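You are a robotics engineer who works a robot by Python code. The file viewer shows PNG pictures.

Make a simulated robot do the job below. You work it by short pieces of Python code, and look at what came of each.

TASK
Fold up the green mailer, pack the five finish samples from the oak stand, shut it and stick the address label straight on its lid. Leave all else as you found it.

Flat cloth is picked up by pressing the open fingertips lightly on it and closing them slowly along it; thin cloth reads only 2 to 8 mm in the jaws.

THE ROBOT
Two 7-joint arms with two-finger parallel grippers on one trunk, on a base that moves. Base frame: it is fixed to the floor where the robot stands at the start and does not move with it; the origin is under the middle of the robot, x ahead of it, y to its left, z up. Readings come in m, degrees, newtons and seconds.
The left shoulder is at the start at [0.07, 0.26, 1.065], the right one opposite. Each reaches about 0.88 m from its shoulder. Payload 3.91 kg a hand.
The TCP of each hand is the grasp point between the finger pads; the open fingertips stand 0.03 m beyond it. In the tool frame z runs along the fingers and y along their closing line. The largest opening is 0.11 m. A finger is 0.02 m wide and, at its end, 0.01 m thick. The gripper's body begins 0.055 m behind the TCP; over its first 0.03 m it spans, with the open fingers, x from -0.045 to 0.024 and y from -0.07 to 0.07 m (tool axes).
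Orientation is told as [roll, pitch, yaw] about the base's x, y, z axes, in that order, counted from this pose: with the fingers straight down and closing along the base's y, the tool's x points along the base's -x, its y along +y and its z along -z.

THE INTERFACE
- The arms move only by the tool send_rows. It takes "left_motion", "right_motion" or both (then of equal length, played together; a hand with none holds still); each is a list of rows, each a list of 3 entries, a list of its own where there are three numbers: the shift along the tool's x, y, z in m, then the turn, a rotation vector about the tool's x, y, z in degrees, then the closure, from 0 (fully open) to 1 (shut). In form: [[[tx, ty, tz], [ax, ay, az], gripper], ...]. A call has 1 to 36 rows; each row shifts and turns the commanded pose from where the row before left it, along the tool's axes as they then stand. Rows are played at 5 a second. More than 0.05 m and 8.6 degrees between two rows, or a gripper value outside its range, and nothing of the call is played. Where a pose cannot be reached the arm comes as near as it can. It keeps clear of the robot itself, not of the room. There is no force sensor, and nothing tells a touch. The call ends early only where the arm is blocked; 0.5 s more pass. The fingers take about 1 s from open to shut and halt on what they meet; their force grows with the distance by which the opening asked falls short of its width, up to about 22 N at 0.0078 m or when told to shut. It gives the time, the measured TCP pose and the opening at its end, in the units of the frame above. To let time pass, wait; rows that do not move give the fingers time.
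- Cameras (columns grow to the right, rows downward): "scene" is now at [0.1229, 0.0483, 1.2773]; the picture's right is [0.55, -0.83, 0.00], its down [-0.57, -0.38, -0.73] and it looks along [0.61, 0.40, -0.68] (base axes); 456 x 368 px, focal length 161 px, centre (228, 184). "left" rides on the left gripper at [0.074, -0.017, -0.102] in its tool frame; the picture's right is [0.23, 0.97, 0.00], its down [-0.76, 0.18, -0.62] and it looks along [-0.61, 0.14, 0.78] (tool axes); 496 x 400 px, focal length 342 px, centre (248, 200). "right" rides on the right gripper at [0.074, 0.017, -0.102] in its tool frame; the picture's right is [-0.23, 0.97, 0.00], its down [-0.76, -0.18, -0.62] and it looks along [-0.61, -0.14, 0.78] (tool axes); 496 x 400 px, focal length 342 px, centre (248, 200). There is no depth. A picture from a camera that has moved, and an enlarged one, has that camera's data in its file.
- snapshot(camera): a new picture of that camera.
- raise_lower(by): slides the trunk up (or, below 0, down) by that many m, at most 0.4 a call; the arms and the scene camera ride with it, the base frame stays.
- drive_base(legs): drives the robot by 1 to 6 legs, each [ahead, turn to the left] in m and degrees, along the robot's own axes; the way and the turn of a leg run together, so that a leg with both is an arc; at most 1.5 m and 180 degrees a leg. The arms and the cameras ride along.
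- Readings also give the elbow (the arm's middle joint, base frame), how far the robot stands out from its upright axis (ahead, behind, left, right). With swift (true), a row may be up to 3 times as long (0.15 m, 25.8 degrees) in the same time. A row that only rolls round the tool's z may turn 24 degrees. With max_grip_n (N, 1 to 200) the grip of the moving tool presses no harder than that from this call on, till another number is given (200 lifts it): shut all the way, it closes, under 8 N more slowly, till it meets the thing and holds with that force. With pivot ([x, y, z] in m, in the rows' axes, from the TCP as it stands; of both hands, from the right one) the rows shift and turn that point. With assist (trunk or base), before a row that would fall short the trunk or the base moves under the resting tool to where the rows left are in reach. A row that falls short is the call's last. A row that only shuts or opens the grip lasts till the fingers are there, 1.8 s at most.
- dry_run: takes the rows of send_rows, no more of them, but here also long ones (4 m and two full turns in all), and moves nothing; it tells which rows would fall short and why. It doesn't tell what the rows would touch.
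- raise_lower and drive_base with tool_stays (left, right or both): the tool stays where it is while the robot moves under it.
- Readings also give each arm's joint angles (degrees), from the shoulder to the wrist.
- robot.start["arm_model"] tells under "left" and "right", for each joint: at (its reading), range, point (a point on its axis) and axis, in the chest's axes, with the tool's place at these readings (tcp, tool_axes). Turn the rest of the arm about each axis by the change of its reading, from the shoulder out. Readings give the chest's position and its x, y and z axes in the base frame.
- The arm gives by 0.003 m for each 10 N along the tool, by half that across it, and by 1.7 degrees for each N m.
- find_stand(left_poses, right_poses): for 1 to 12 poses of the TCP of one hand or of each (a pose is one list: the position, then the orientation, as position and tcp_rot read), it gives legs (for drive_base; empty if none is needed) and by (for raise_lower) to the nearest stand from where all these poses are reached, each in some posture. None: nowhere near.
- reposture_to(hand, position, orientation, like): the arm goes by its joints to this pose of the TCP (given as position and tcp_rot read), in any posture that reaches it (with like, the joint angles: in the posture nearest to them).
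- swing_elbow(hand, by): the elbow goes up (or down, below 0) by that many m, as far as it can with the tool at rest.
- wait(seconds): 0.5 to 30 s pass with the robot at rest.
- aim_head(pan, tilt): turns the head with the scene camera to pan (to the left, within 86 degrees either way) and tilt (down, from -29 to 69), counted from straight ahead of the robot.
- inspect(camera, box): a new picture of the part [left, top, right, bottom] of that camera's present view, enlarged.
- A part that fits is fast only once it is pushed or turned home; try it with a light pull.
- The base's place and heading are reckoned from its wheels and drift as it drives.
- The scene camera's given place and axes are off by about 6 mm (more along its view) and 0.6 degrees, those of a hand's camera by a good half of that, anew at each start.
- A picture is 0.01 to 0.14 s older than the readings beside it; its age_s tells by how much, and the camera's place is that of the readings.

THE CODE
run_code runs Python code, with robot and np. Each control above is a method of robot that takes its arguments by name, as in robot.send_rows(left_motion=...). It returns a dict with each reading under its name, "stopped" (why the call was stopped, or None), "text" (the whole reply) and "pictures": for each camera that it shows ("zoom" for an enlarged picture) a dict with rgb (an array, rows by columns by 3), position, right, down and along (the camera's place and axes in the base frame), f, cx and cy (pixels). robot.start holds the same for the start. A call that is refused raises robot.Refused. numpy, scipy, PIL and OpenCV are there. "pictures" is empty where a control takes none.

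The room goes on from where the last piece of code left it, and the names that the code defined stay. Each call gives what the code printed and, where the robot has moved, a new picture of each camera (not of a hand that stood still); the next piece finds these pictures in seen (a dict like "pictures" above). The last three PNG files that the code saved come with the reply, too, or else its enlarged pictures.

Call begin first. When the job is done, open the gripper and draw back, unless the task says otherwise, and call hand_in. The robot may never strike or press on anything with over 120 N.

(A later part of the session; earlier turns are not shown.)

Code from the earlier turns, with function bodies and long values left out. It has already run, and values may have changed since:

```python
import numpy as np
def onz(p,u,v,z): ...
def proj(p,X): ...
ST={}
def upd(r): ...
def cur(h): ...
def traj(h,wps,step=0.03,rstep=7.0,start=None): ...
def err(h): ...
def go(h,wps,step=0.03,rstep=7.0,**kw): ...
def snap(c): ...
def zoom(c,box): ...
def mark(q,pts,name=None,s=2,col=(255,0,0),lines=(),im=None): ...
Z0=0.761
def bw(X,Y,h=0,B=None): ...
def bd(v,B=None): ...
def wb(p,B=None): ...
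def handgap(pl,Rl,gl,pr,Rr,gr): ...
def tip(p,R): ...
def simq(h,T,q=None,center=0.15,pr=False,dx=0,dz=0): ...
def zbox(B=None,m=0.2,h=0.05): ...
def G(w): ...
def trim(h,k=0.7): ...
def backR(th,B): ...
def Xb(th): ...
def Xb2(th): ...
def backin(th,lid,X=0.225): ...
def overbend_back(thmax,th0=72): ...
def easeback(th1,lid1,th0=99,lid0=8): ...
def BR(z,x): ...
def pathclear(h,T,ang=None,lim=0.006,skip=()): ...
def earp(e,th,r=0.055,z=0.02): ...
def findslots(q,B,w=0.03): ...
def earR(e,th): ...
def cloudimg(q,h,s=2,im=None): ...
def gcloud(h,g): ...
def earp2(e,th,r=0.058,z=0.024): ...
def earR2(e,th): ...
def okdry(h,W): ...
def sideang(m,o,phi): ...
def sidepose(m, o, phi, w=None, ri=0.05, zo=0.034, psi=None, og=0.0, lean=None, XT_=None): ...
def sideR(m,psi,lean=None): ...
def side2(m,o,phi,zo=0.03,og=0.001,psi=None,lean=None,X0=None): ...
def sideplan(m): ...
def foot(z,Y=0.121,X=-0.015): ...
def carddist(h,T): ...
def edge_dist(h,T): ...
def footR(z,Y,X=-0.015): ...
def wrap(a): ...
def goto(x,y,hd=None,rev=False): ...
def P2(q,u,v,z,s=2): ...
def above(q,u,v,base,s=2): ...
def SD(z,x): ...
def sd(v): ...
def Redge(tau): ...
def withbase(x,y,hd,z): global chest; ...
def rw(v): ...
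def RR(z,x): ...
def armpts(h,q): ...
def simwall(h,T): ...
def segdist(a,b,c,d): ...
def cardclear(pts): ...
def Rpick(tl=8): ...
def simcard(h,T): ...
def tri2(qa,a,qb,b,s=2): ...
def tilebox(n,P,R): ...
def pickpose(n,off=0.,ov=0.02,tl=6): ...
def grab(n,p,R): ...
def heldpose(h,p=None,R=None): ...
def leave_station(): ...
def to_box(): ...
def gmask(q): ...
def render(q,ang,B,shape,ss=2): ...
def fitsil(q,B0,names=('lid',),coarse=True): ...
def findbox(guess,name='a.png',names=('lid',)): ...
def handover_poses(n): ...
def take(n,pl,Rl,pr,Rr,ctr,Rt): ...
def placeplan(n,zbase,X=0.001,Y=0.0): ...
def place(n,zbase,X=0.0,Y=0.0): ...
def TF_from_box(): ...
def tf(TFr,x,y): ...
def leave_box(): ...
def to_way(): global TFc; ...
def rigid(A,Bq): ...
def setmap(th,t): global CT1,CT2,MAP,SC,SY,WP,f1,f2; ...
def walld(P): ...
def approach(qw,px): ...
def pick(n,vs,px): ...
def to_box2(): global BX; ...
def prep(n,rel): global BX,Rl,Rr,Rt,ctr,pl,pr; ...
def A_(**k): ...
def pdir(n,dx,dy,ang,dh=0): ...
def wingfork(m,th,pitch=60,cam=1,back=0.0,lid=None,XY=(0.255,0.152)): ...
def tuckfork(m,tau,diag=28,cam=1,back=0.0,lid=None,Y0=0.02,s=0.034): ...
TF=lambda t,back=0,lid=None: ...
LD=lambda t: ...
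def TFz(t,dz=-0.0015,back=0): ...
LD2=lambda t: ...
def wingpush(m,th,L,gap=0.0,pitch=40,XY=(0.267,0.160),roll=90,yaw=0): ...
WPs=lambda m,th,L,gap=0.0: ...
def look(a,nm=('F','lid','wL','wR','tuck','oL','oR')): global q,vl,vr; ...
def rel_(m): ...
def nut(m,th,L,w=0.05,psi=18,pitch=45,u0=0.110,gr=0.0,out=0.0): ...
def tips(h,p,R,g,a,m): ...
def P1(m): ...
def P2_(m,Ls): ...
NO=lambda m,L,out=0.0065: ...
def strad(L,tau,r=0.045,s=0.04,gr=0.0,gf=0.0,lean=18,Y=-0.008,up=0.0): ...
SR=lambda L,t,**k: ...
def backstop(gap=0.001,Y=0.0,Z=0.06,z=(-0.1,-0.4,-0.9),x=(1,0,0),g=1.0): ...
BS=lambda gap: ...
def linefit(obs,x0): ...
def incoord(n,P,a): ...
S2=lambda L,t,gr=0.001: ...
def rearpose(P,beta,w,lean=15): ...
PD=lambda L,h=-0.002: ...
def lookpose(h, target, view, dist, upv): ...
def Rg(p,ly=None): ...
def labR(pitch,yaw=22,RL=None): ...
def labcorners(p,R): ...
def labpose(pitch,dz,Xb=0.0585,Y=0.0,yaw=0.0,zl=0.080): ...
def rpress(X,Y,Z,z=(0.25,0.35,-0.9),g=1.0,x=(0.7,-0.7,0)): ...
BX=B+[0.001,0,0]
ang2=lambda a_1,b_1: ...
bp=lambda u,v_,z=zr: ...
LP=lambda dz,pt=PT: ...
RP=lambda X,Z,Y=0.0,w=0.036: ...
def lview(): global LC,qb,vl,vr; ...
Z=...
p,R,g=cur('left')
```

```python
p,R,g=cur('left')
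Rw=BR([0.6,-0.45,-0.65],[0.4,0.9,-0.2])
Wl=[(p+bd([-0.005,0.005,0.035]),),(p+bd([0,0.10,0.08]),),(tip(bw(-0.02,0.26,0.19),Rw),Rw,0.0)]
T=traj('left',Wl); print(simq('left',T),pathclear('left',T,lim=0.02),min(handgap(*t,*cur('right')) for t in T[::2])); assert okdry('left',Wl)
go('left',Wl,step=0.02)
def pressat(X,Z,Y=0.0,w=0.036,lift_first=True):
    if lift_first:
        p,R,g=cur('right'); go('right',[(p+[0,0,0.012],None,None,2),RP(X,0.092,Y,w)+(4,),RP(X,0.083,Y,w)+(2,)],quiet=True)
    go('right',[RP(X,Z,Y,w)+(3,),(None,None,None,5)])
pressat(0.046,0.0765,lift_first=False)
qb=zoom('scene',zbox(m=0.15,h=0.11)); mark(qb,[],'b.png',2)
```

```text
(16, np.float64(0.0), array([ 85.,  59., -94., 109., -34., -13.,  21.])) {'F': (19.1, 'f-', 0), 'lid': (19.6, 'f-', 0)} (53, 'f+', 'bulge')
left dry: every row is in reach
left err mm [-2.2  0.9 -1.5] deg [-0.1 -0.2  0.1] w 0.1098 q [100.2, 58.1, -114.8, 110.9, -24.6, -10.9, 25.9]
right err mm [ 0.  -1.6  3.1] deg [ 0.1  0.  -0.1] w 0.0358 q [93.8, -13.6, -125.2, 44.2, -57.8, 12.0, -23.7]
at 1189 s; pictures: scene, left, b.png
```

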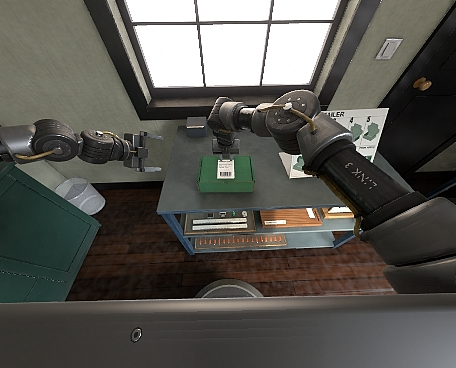

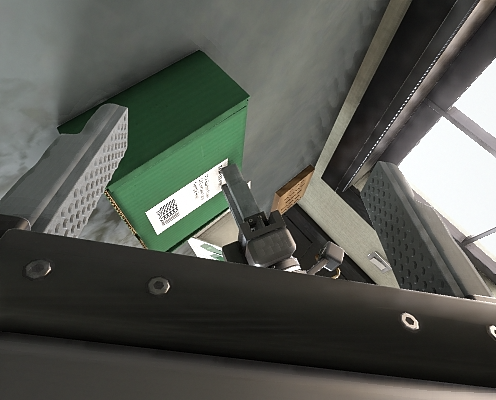

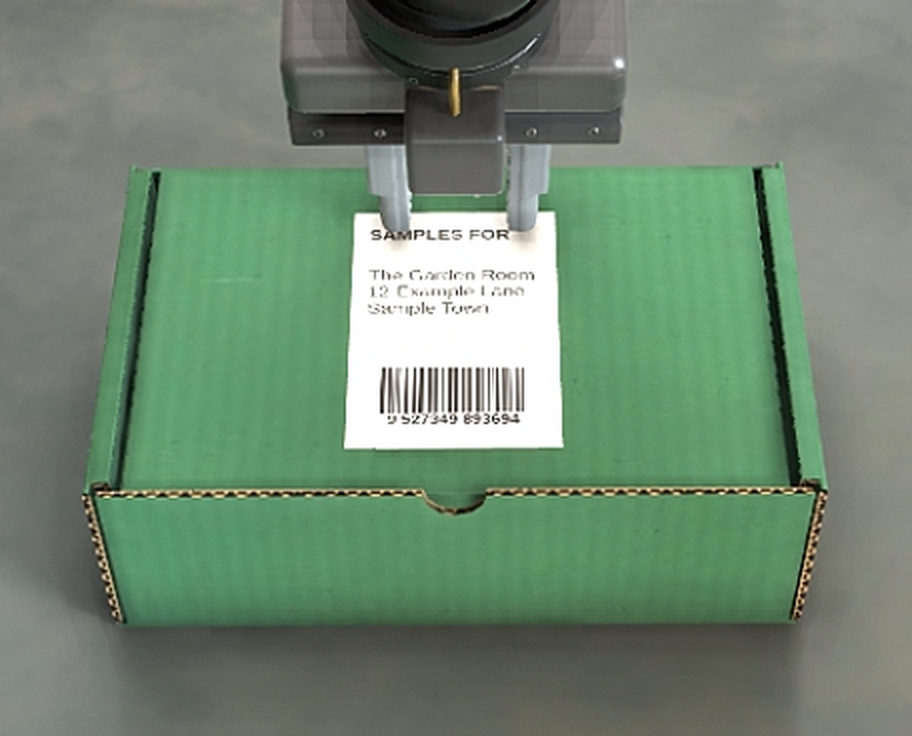

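```python
for X,Z,w in((0.022,0.076,0.036),(0.0,0.0755,0.008),(-0.022,0.075,0.036),(-0.046,0.0745,0.046)):
    assert okdry('right',[RP(X,0.092,0,w),RP(X,Z,0,w)])
    pressat(X,Z,0,w)
p,R,g=cur('right'); go('right',[(p+[0,0,0.012],None,None,3),(p+[0,0,0.06],)])
qb=zoom('scene',zbox(m=0.15,h=0.11)); mark(qb,[],'b.png',2)
```

```text
right dry: every row is in reach
right err mm [-1.4  0.4  3.7] deg [ 0.1 -0.  -0.1] w 0.036 q [95.1, -10.1, -121.5, 55.1, -59.0, 5.8, -18.9]
right dry: every row is in reach
right err mm [-0.7 -0.4  2.5] deg [0.1 0.  0.1] w 0.0079 q [95.8, -7.9, -119.4, 62.9, -60.3, 1.6, -14.9]
right dry: every row is in reach
right err mm [-0.4 -0.9  2.9] deg [-0.  0. -0.] w 0.036 q [96.3, -6.3, -117.6, 69.7, -61.8, -1.8, -10.9]
right dry: every row is in reach
right err mm [ 0.7 -1.3  3.4] deg [ 0.  -0.2 -0.1] w 0.0463 q [96.5, -5.0, -117.0, 76.7, -62.6, -5.2, -6.1]
right err mm [-0.1 -1.2 -1.3] deg [-0.   0.1 -0. ] w 0.0463 q [102.0, -3.9, -113.2, 79.3, -66.8, -1.2, -5.1]
at 1205 s; pictures: scene, right, b.png
```

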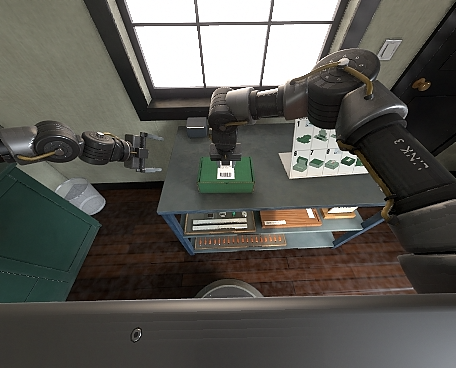

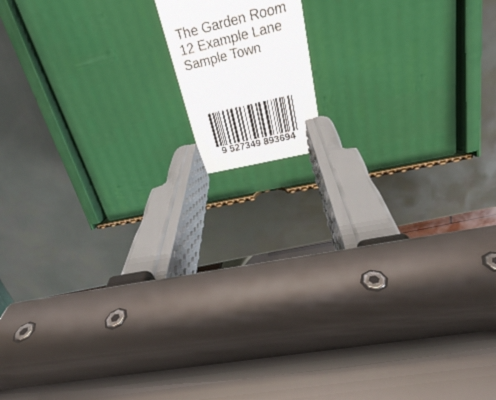

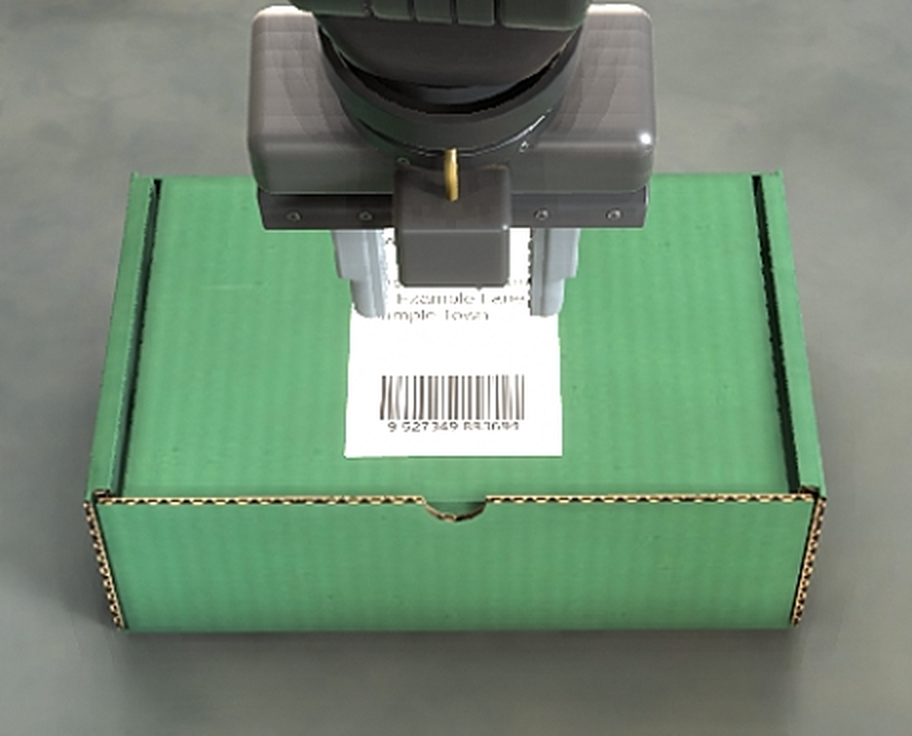

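```python
import cv2
def labelmeas(name=None):
    q=zoom('scene',zbox(m=0.15,h=0.11)); a,B=fitsil(q,BX,('lid',)) if 0 else (None,BX)
    rgb=q['rgb'].astype(float); white=((rgb.min(2)>190)).astype(np.uint8)
    white=cv2.morphologyEx(white,cv2.MORPH_CLOSE,np.ones((9,9),np.uint8))
    cs,_=cv2.findContours(white,cv2.RETR_EXTERNAL,cv2.CHAIN_APPROX_NONE); c=max(cs,key=cv2.contourArea)[:,0]
    P=np.array([wb(onz(q,u,v_,Z0+0.079))[:2] for u,v_ in c[::2]],np.float32)
    (cx,cy),(w_,h_),an=cv2.minAreaRect(P*1000); an=(an+45)%90-45
    g=(rgb[...,1]>rgb[...,0]*1.25)&(rgb[...,1]>rgb[...,2]*1.1); g=cv2.morphologyEx(g.astype(np.uint8),cv2.MORPH_OPEN,np.ones((3,3),np.uint8)); ys,xs=np.nonzero(g)
    print('label centre mm',round(cx,1),round(cy,1),'size',round(w_,1),round(h_,1),'yaw',round(an,2),'| box px',xs.min(),xs.max(),ys.min(),ys.max())
    if name: mark(q,[],name,2)
PARK=(rw([0.45,-0.25,-0.10]),RR([0.1,0.2,-1],[1,-0.6,0]))
go('right',[PARK],quiet=True); labelmeas('a.png')
go('right',[RP(0.0,0.13,0,0.02),RP(0.0,0.088,0,0.02)],quiet=True); print(trim('right'))
go('right',[RP(0.0,0.082,0,0.02)+(2,),RP(0.0,0.0772,0,0.02)+(3,)])
go('right',[RP(0.0,0.0772,0.006,0.02)+(6,)])
p,R,g=cur('right'); go('right',[(p+[0,0,0.012],None,None,3),(p+[0,0,0.06],),PARK],quiet=True); labelmeas('b.png')
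```

```text
label centre mm -3.5 1.7 size 76.1 116.7 yaw -0.08 | box px 43 409 86 315
[-0.2 -0.4 -1.5]
right err mm [-0.5 -0.   1.4] deg [0.1 0.3 0.2] w 0.0201 q [96.8, -8.9, -124.0, 63.6, -56.3, 4.0, -12.5]
right err mm [-0.6  0.1  1.1] deg [-0.1 -0.1  0.1] w 0.0201 q [96.6, -9.8, -124.1, 62.7, -56.6, 4.2, -12.4]
label centre mm -3.7 1.2 size 76.2 116.5 yaw -0.02 | box px 44 411 86 316
at 1218 s; pictures: scene, right, a.png, b.png
```

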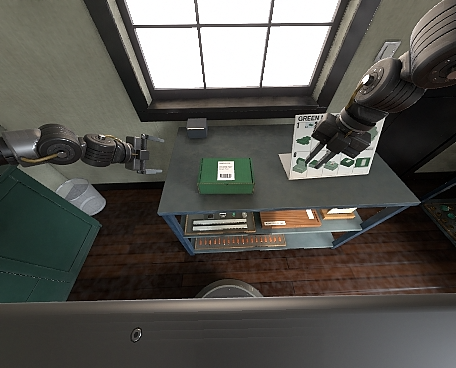

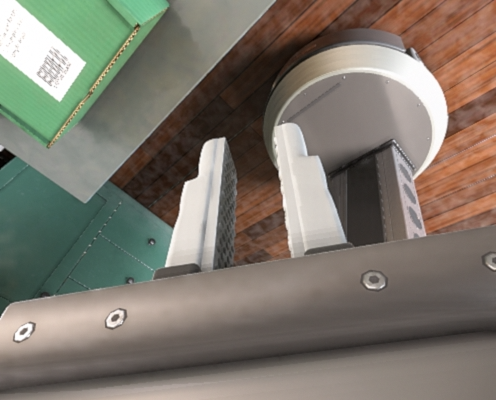

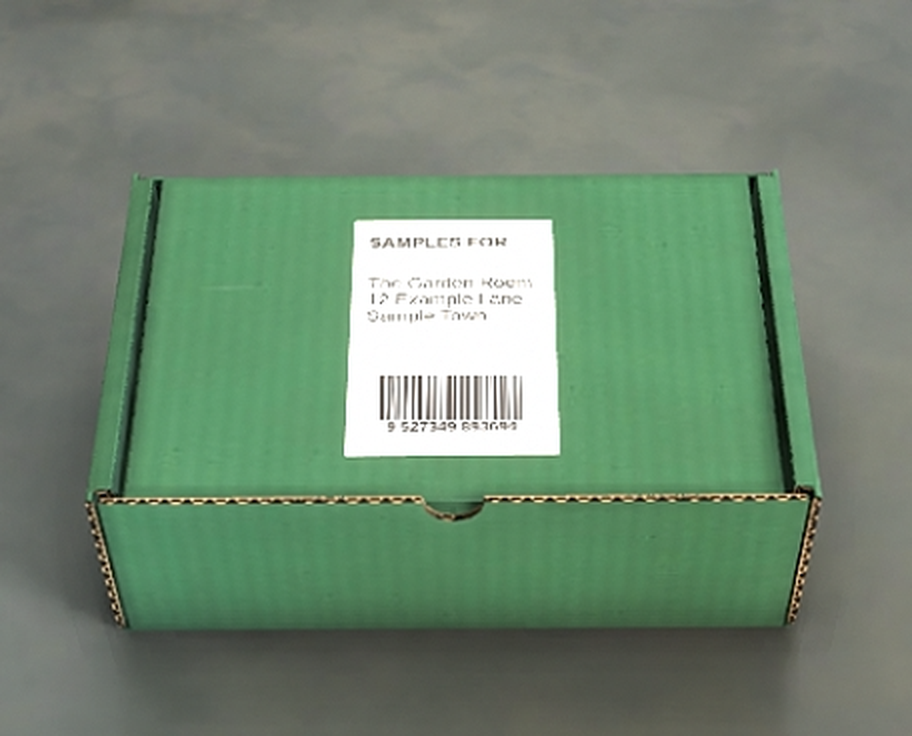

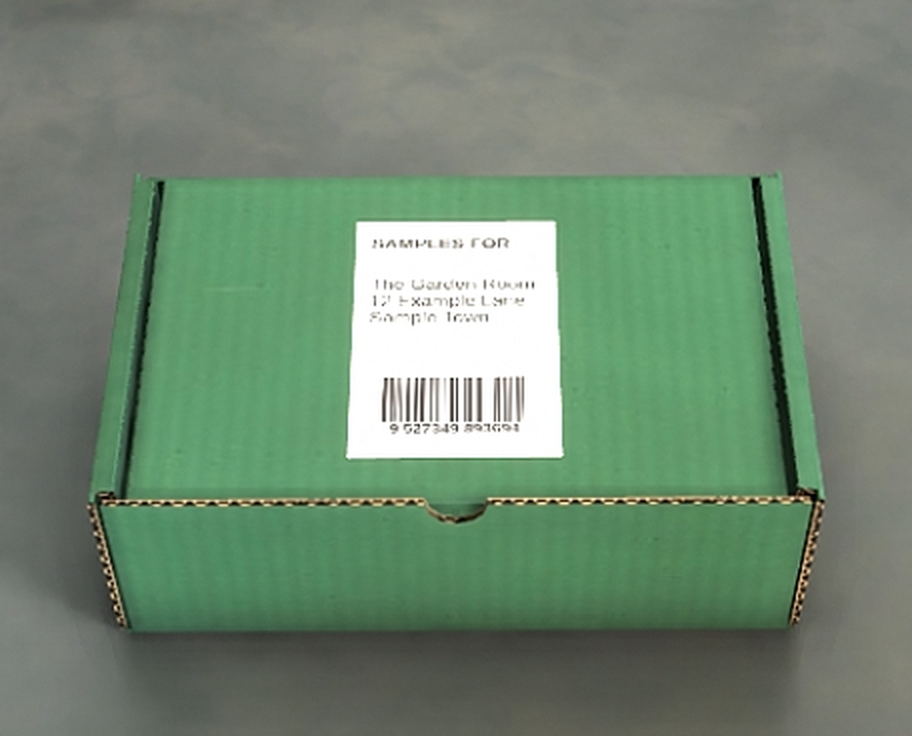

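```python
upd(robot.wait(seconds=15))
vl=snap('left'); P=np.array([proj(vl,bw(x,y,z)) for x in(-0.1,0.1) for y in(-0.14,0.14) for z in(0,0.09)])
vz=zoom('left',[*np.maximum(P.min(0),0),*np.minimum(P.max(0),[496,400])]); mark(vz,[],'a.png',2)
Wr=[(rw([0.37,-0.30,-0.06]),RR([0,0,-1],[0.6,-1,0]),0.0)]; Wl=[(rw([0.42,0.38,-0.10]),RR([0,-0.2,-1],[0.6,1,0]),0.0)]
assert okdry('right',Wr) and okdry('left',Wl); go('right',Wr); go('left',Wl)
upd(robot.wait(seconds=5))
labelmeas('b.png')
q=zoom('scene',[150,95,430,230]); mark(q,[],'c.png',2)
print(ST['left_gripper_width'],ST['right_gripper_width'])
```

```text
right dry: every row is in reach
left dry: every row is in reach
right err mm [ 0.1  0.2 -1.2] deg [ 0.4 -0.1  0. ] w 0.11 q [146.0, 46.0, -119.3, 134.6, -73.3, 35.6, 53.3]
left err mm [-4.2 -1.8 -1.4] deg [-0.4 -0.3  0.2] w 0.1098 q [139.0, 60.1, -123.9, 119.6, -77.1, 31.1, 26.6]
label centre mm -3.6 1.4 size 76.2 116.5 yaw -0.11 | box px 43 410 86 314
0.1098 0.11
at 1242 s; pictures: scene, right, left, a.png, b.png, c.png
```

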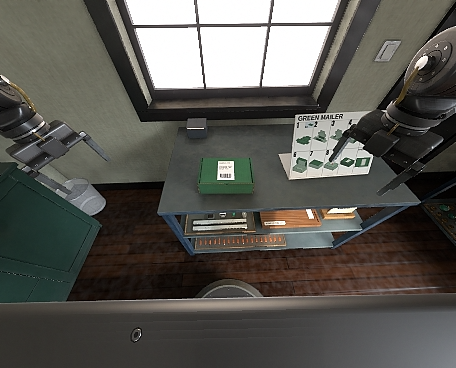

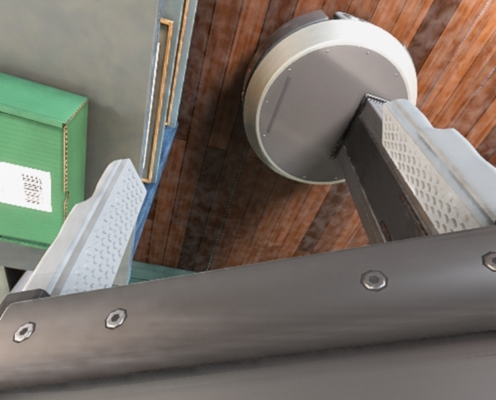

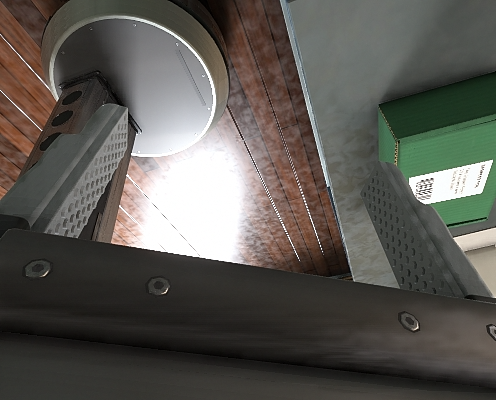

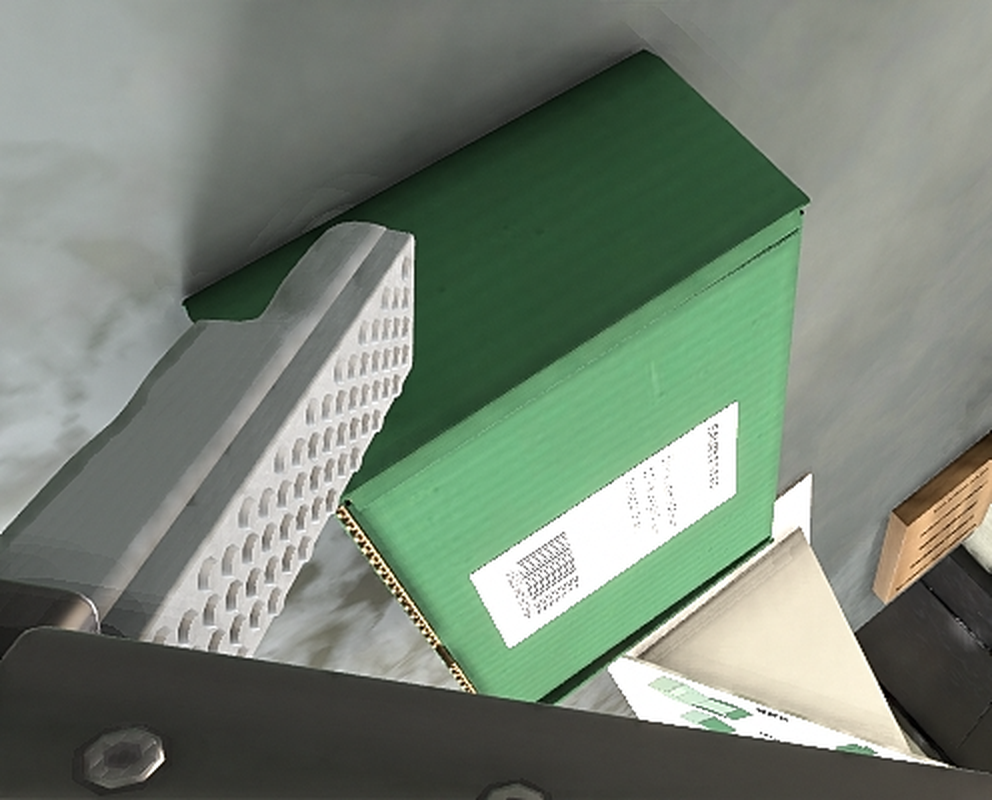

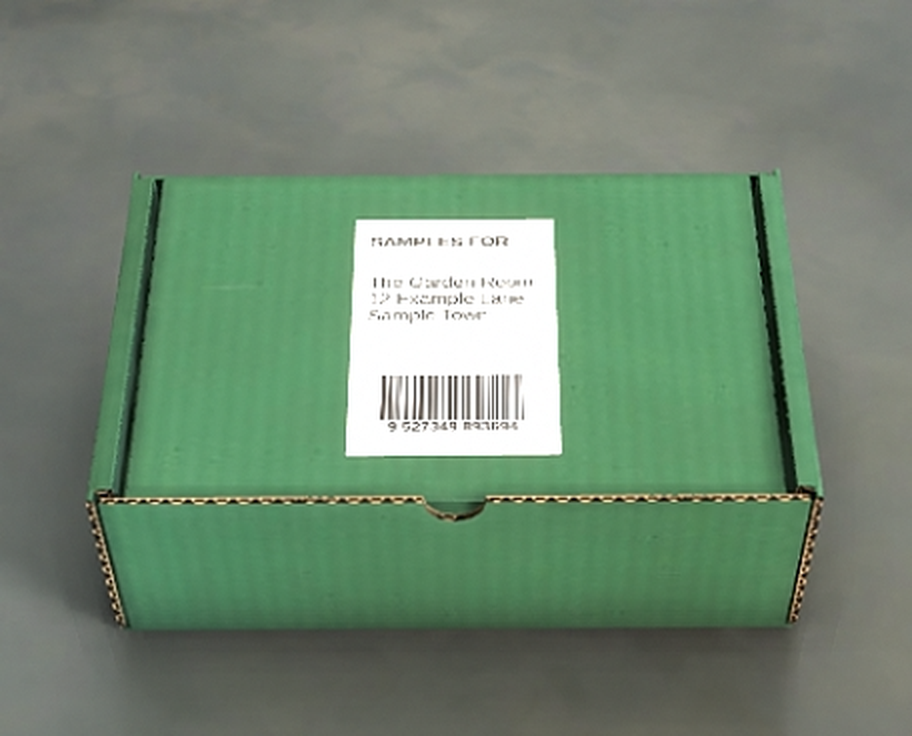

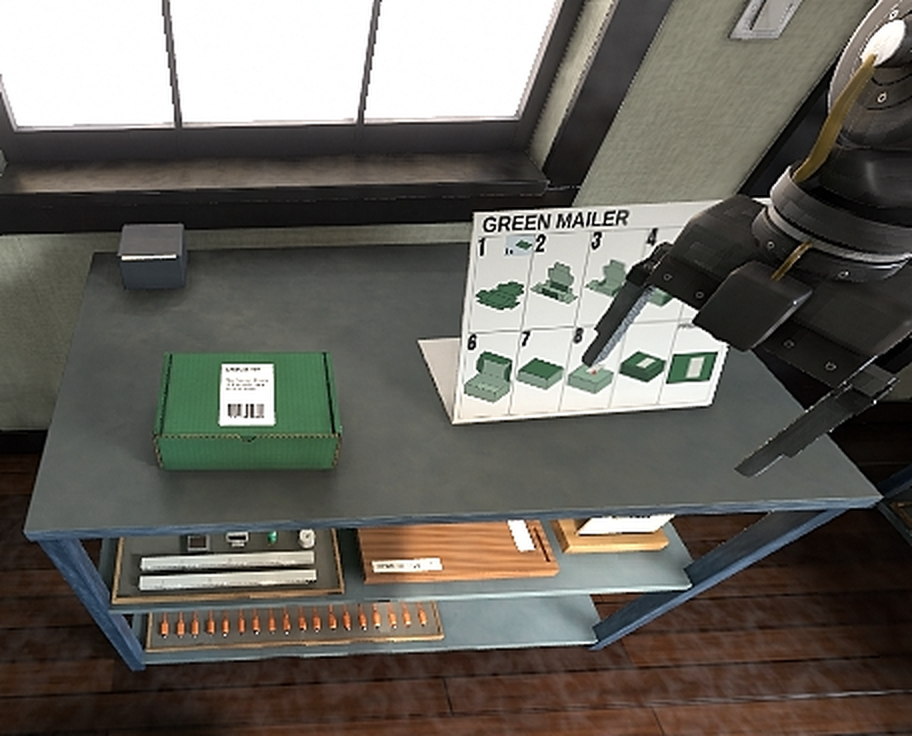

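Request:
hand_in()

```text
Handed in.
```

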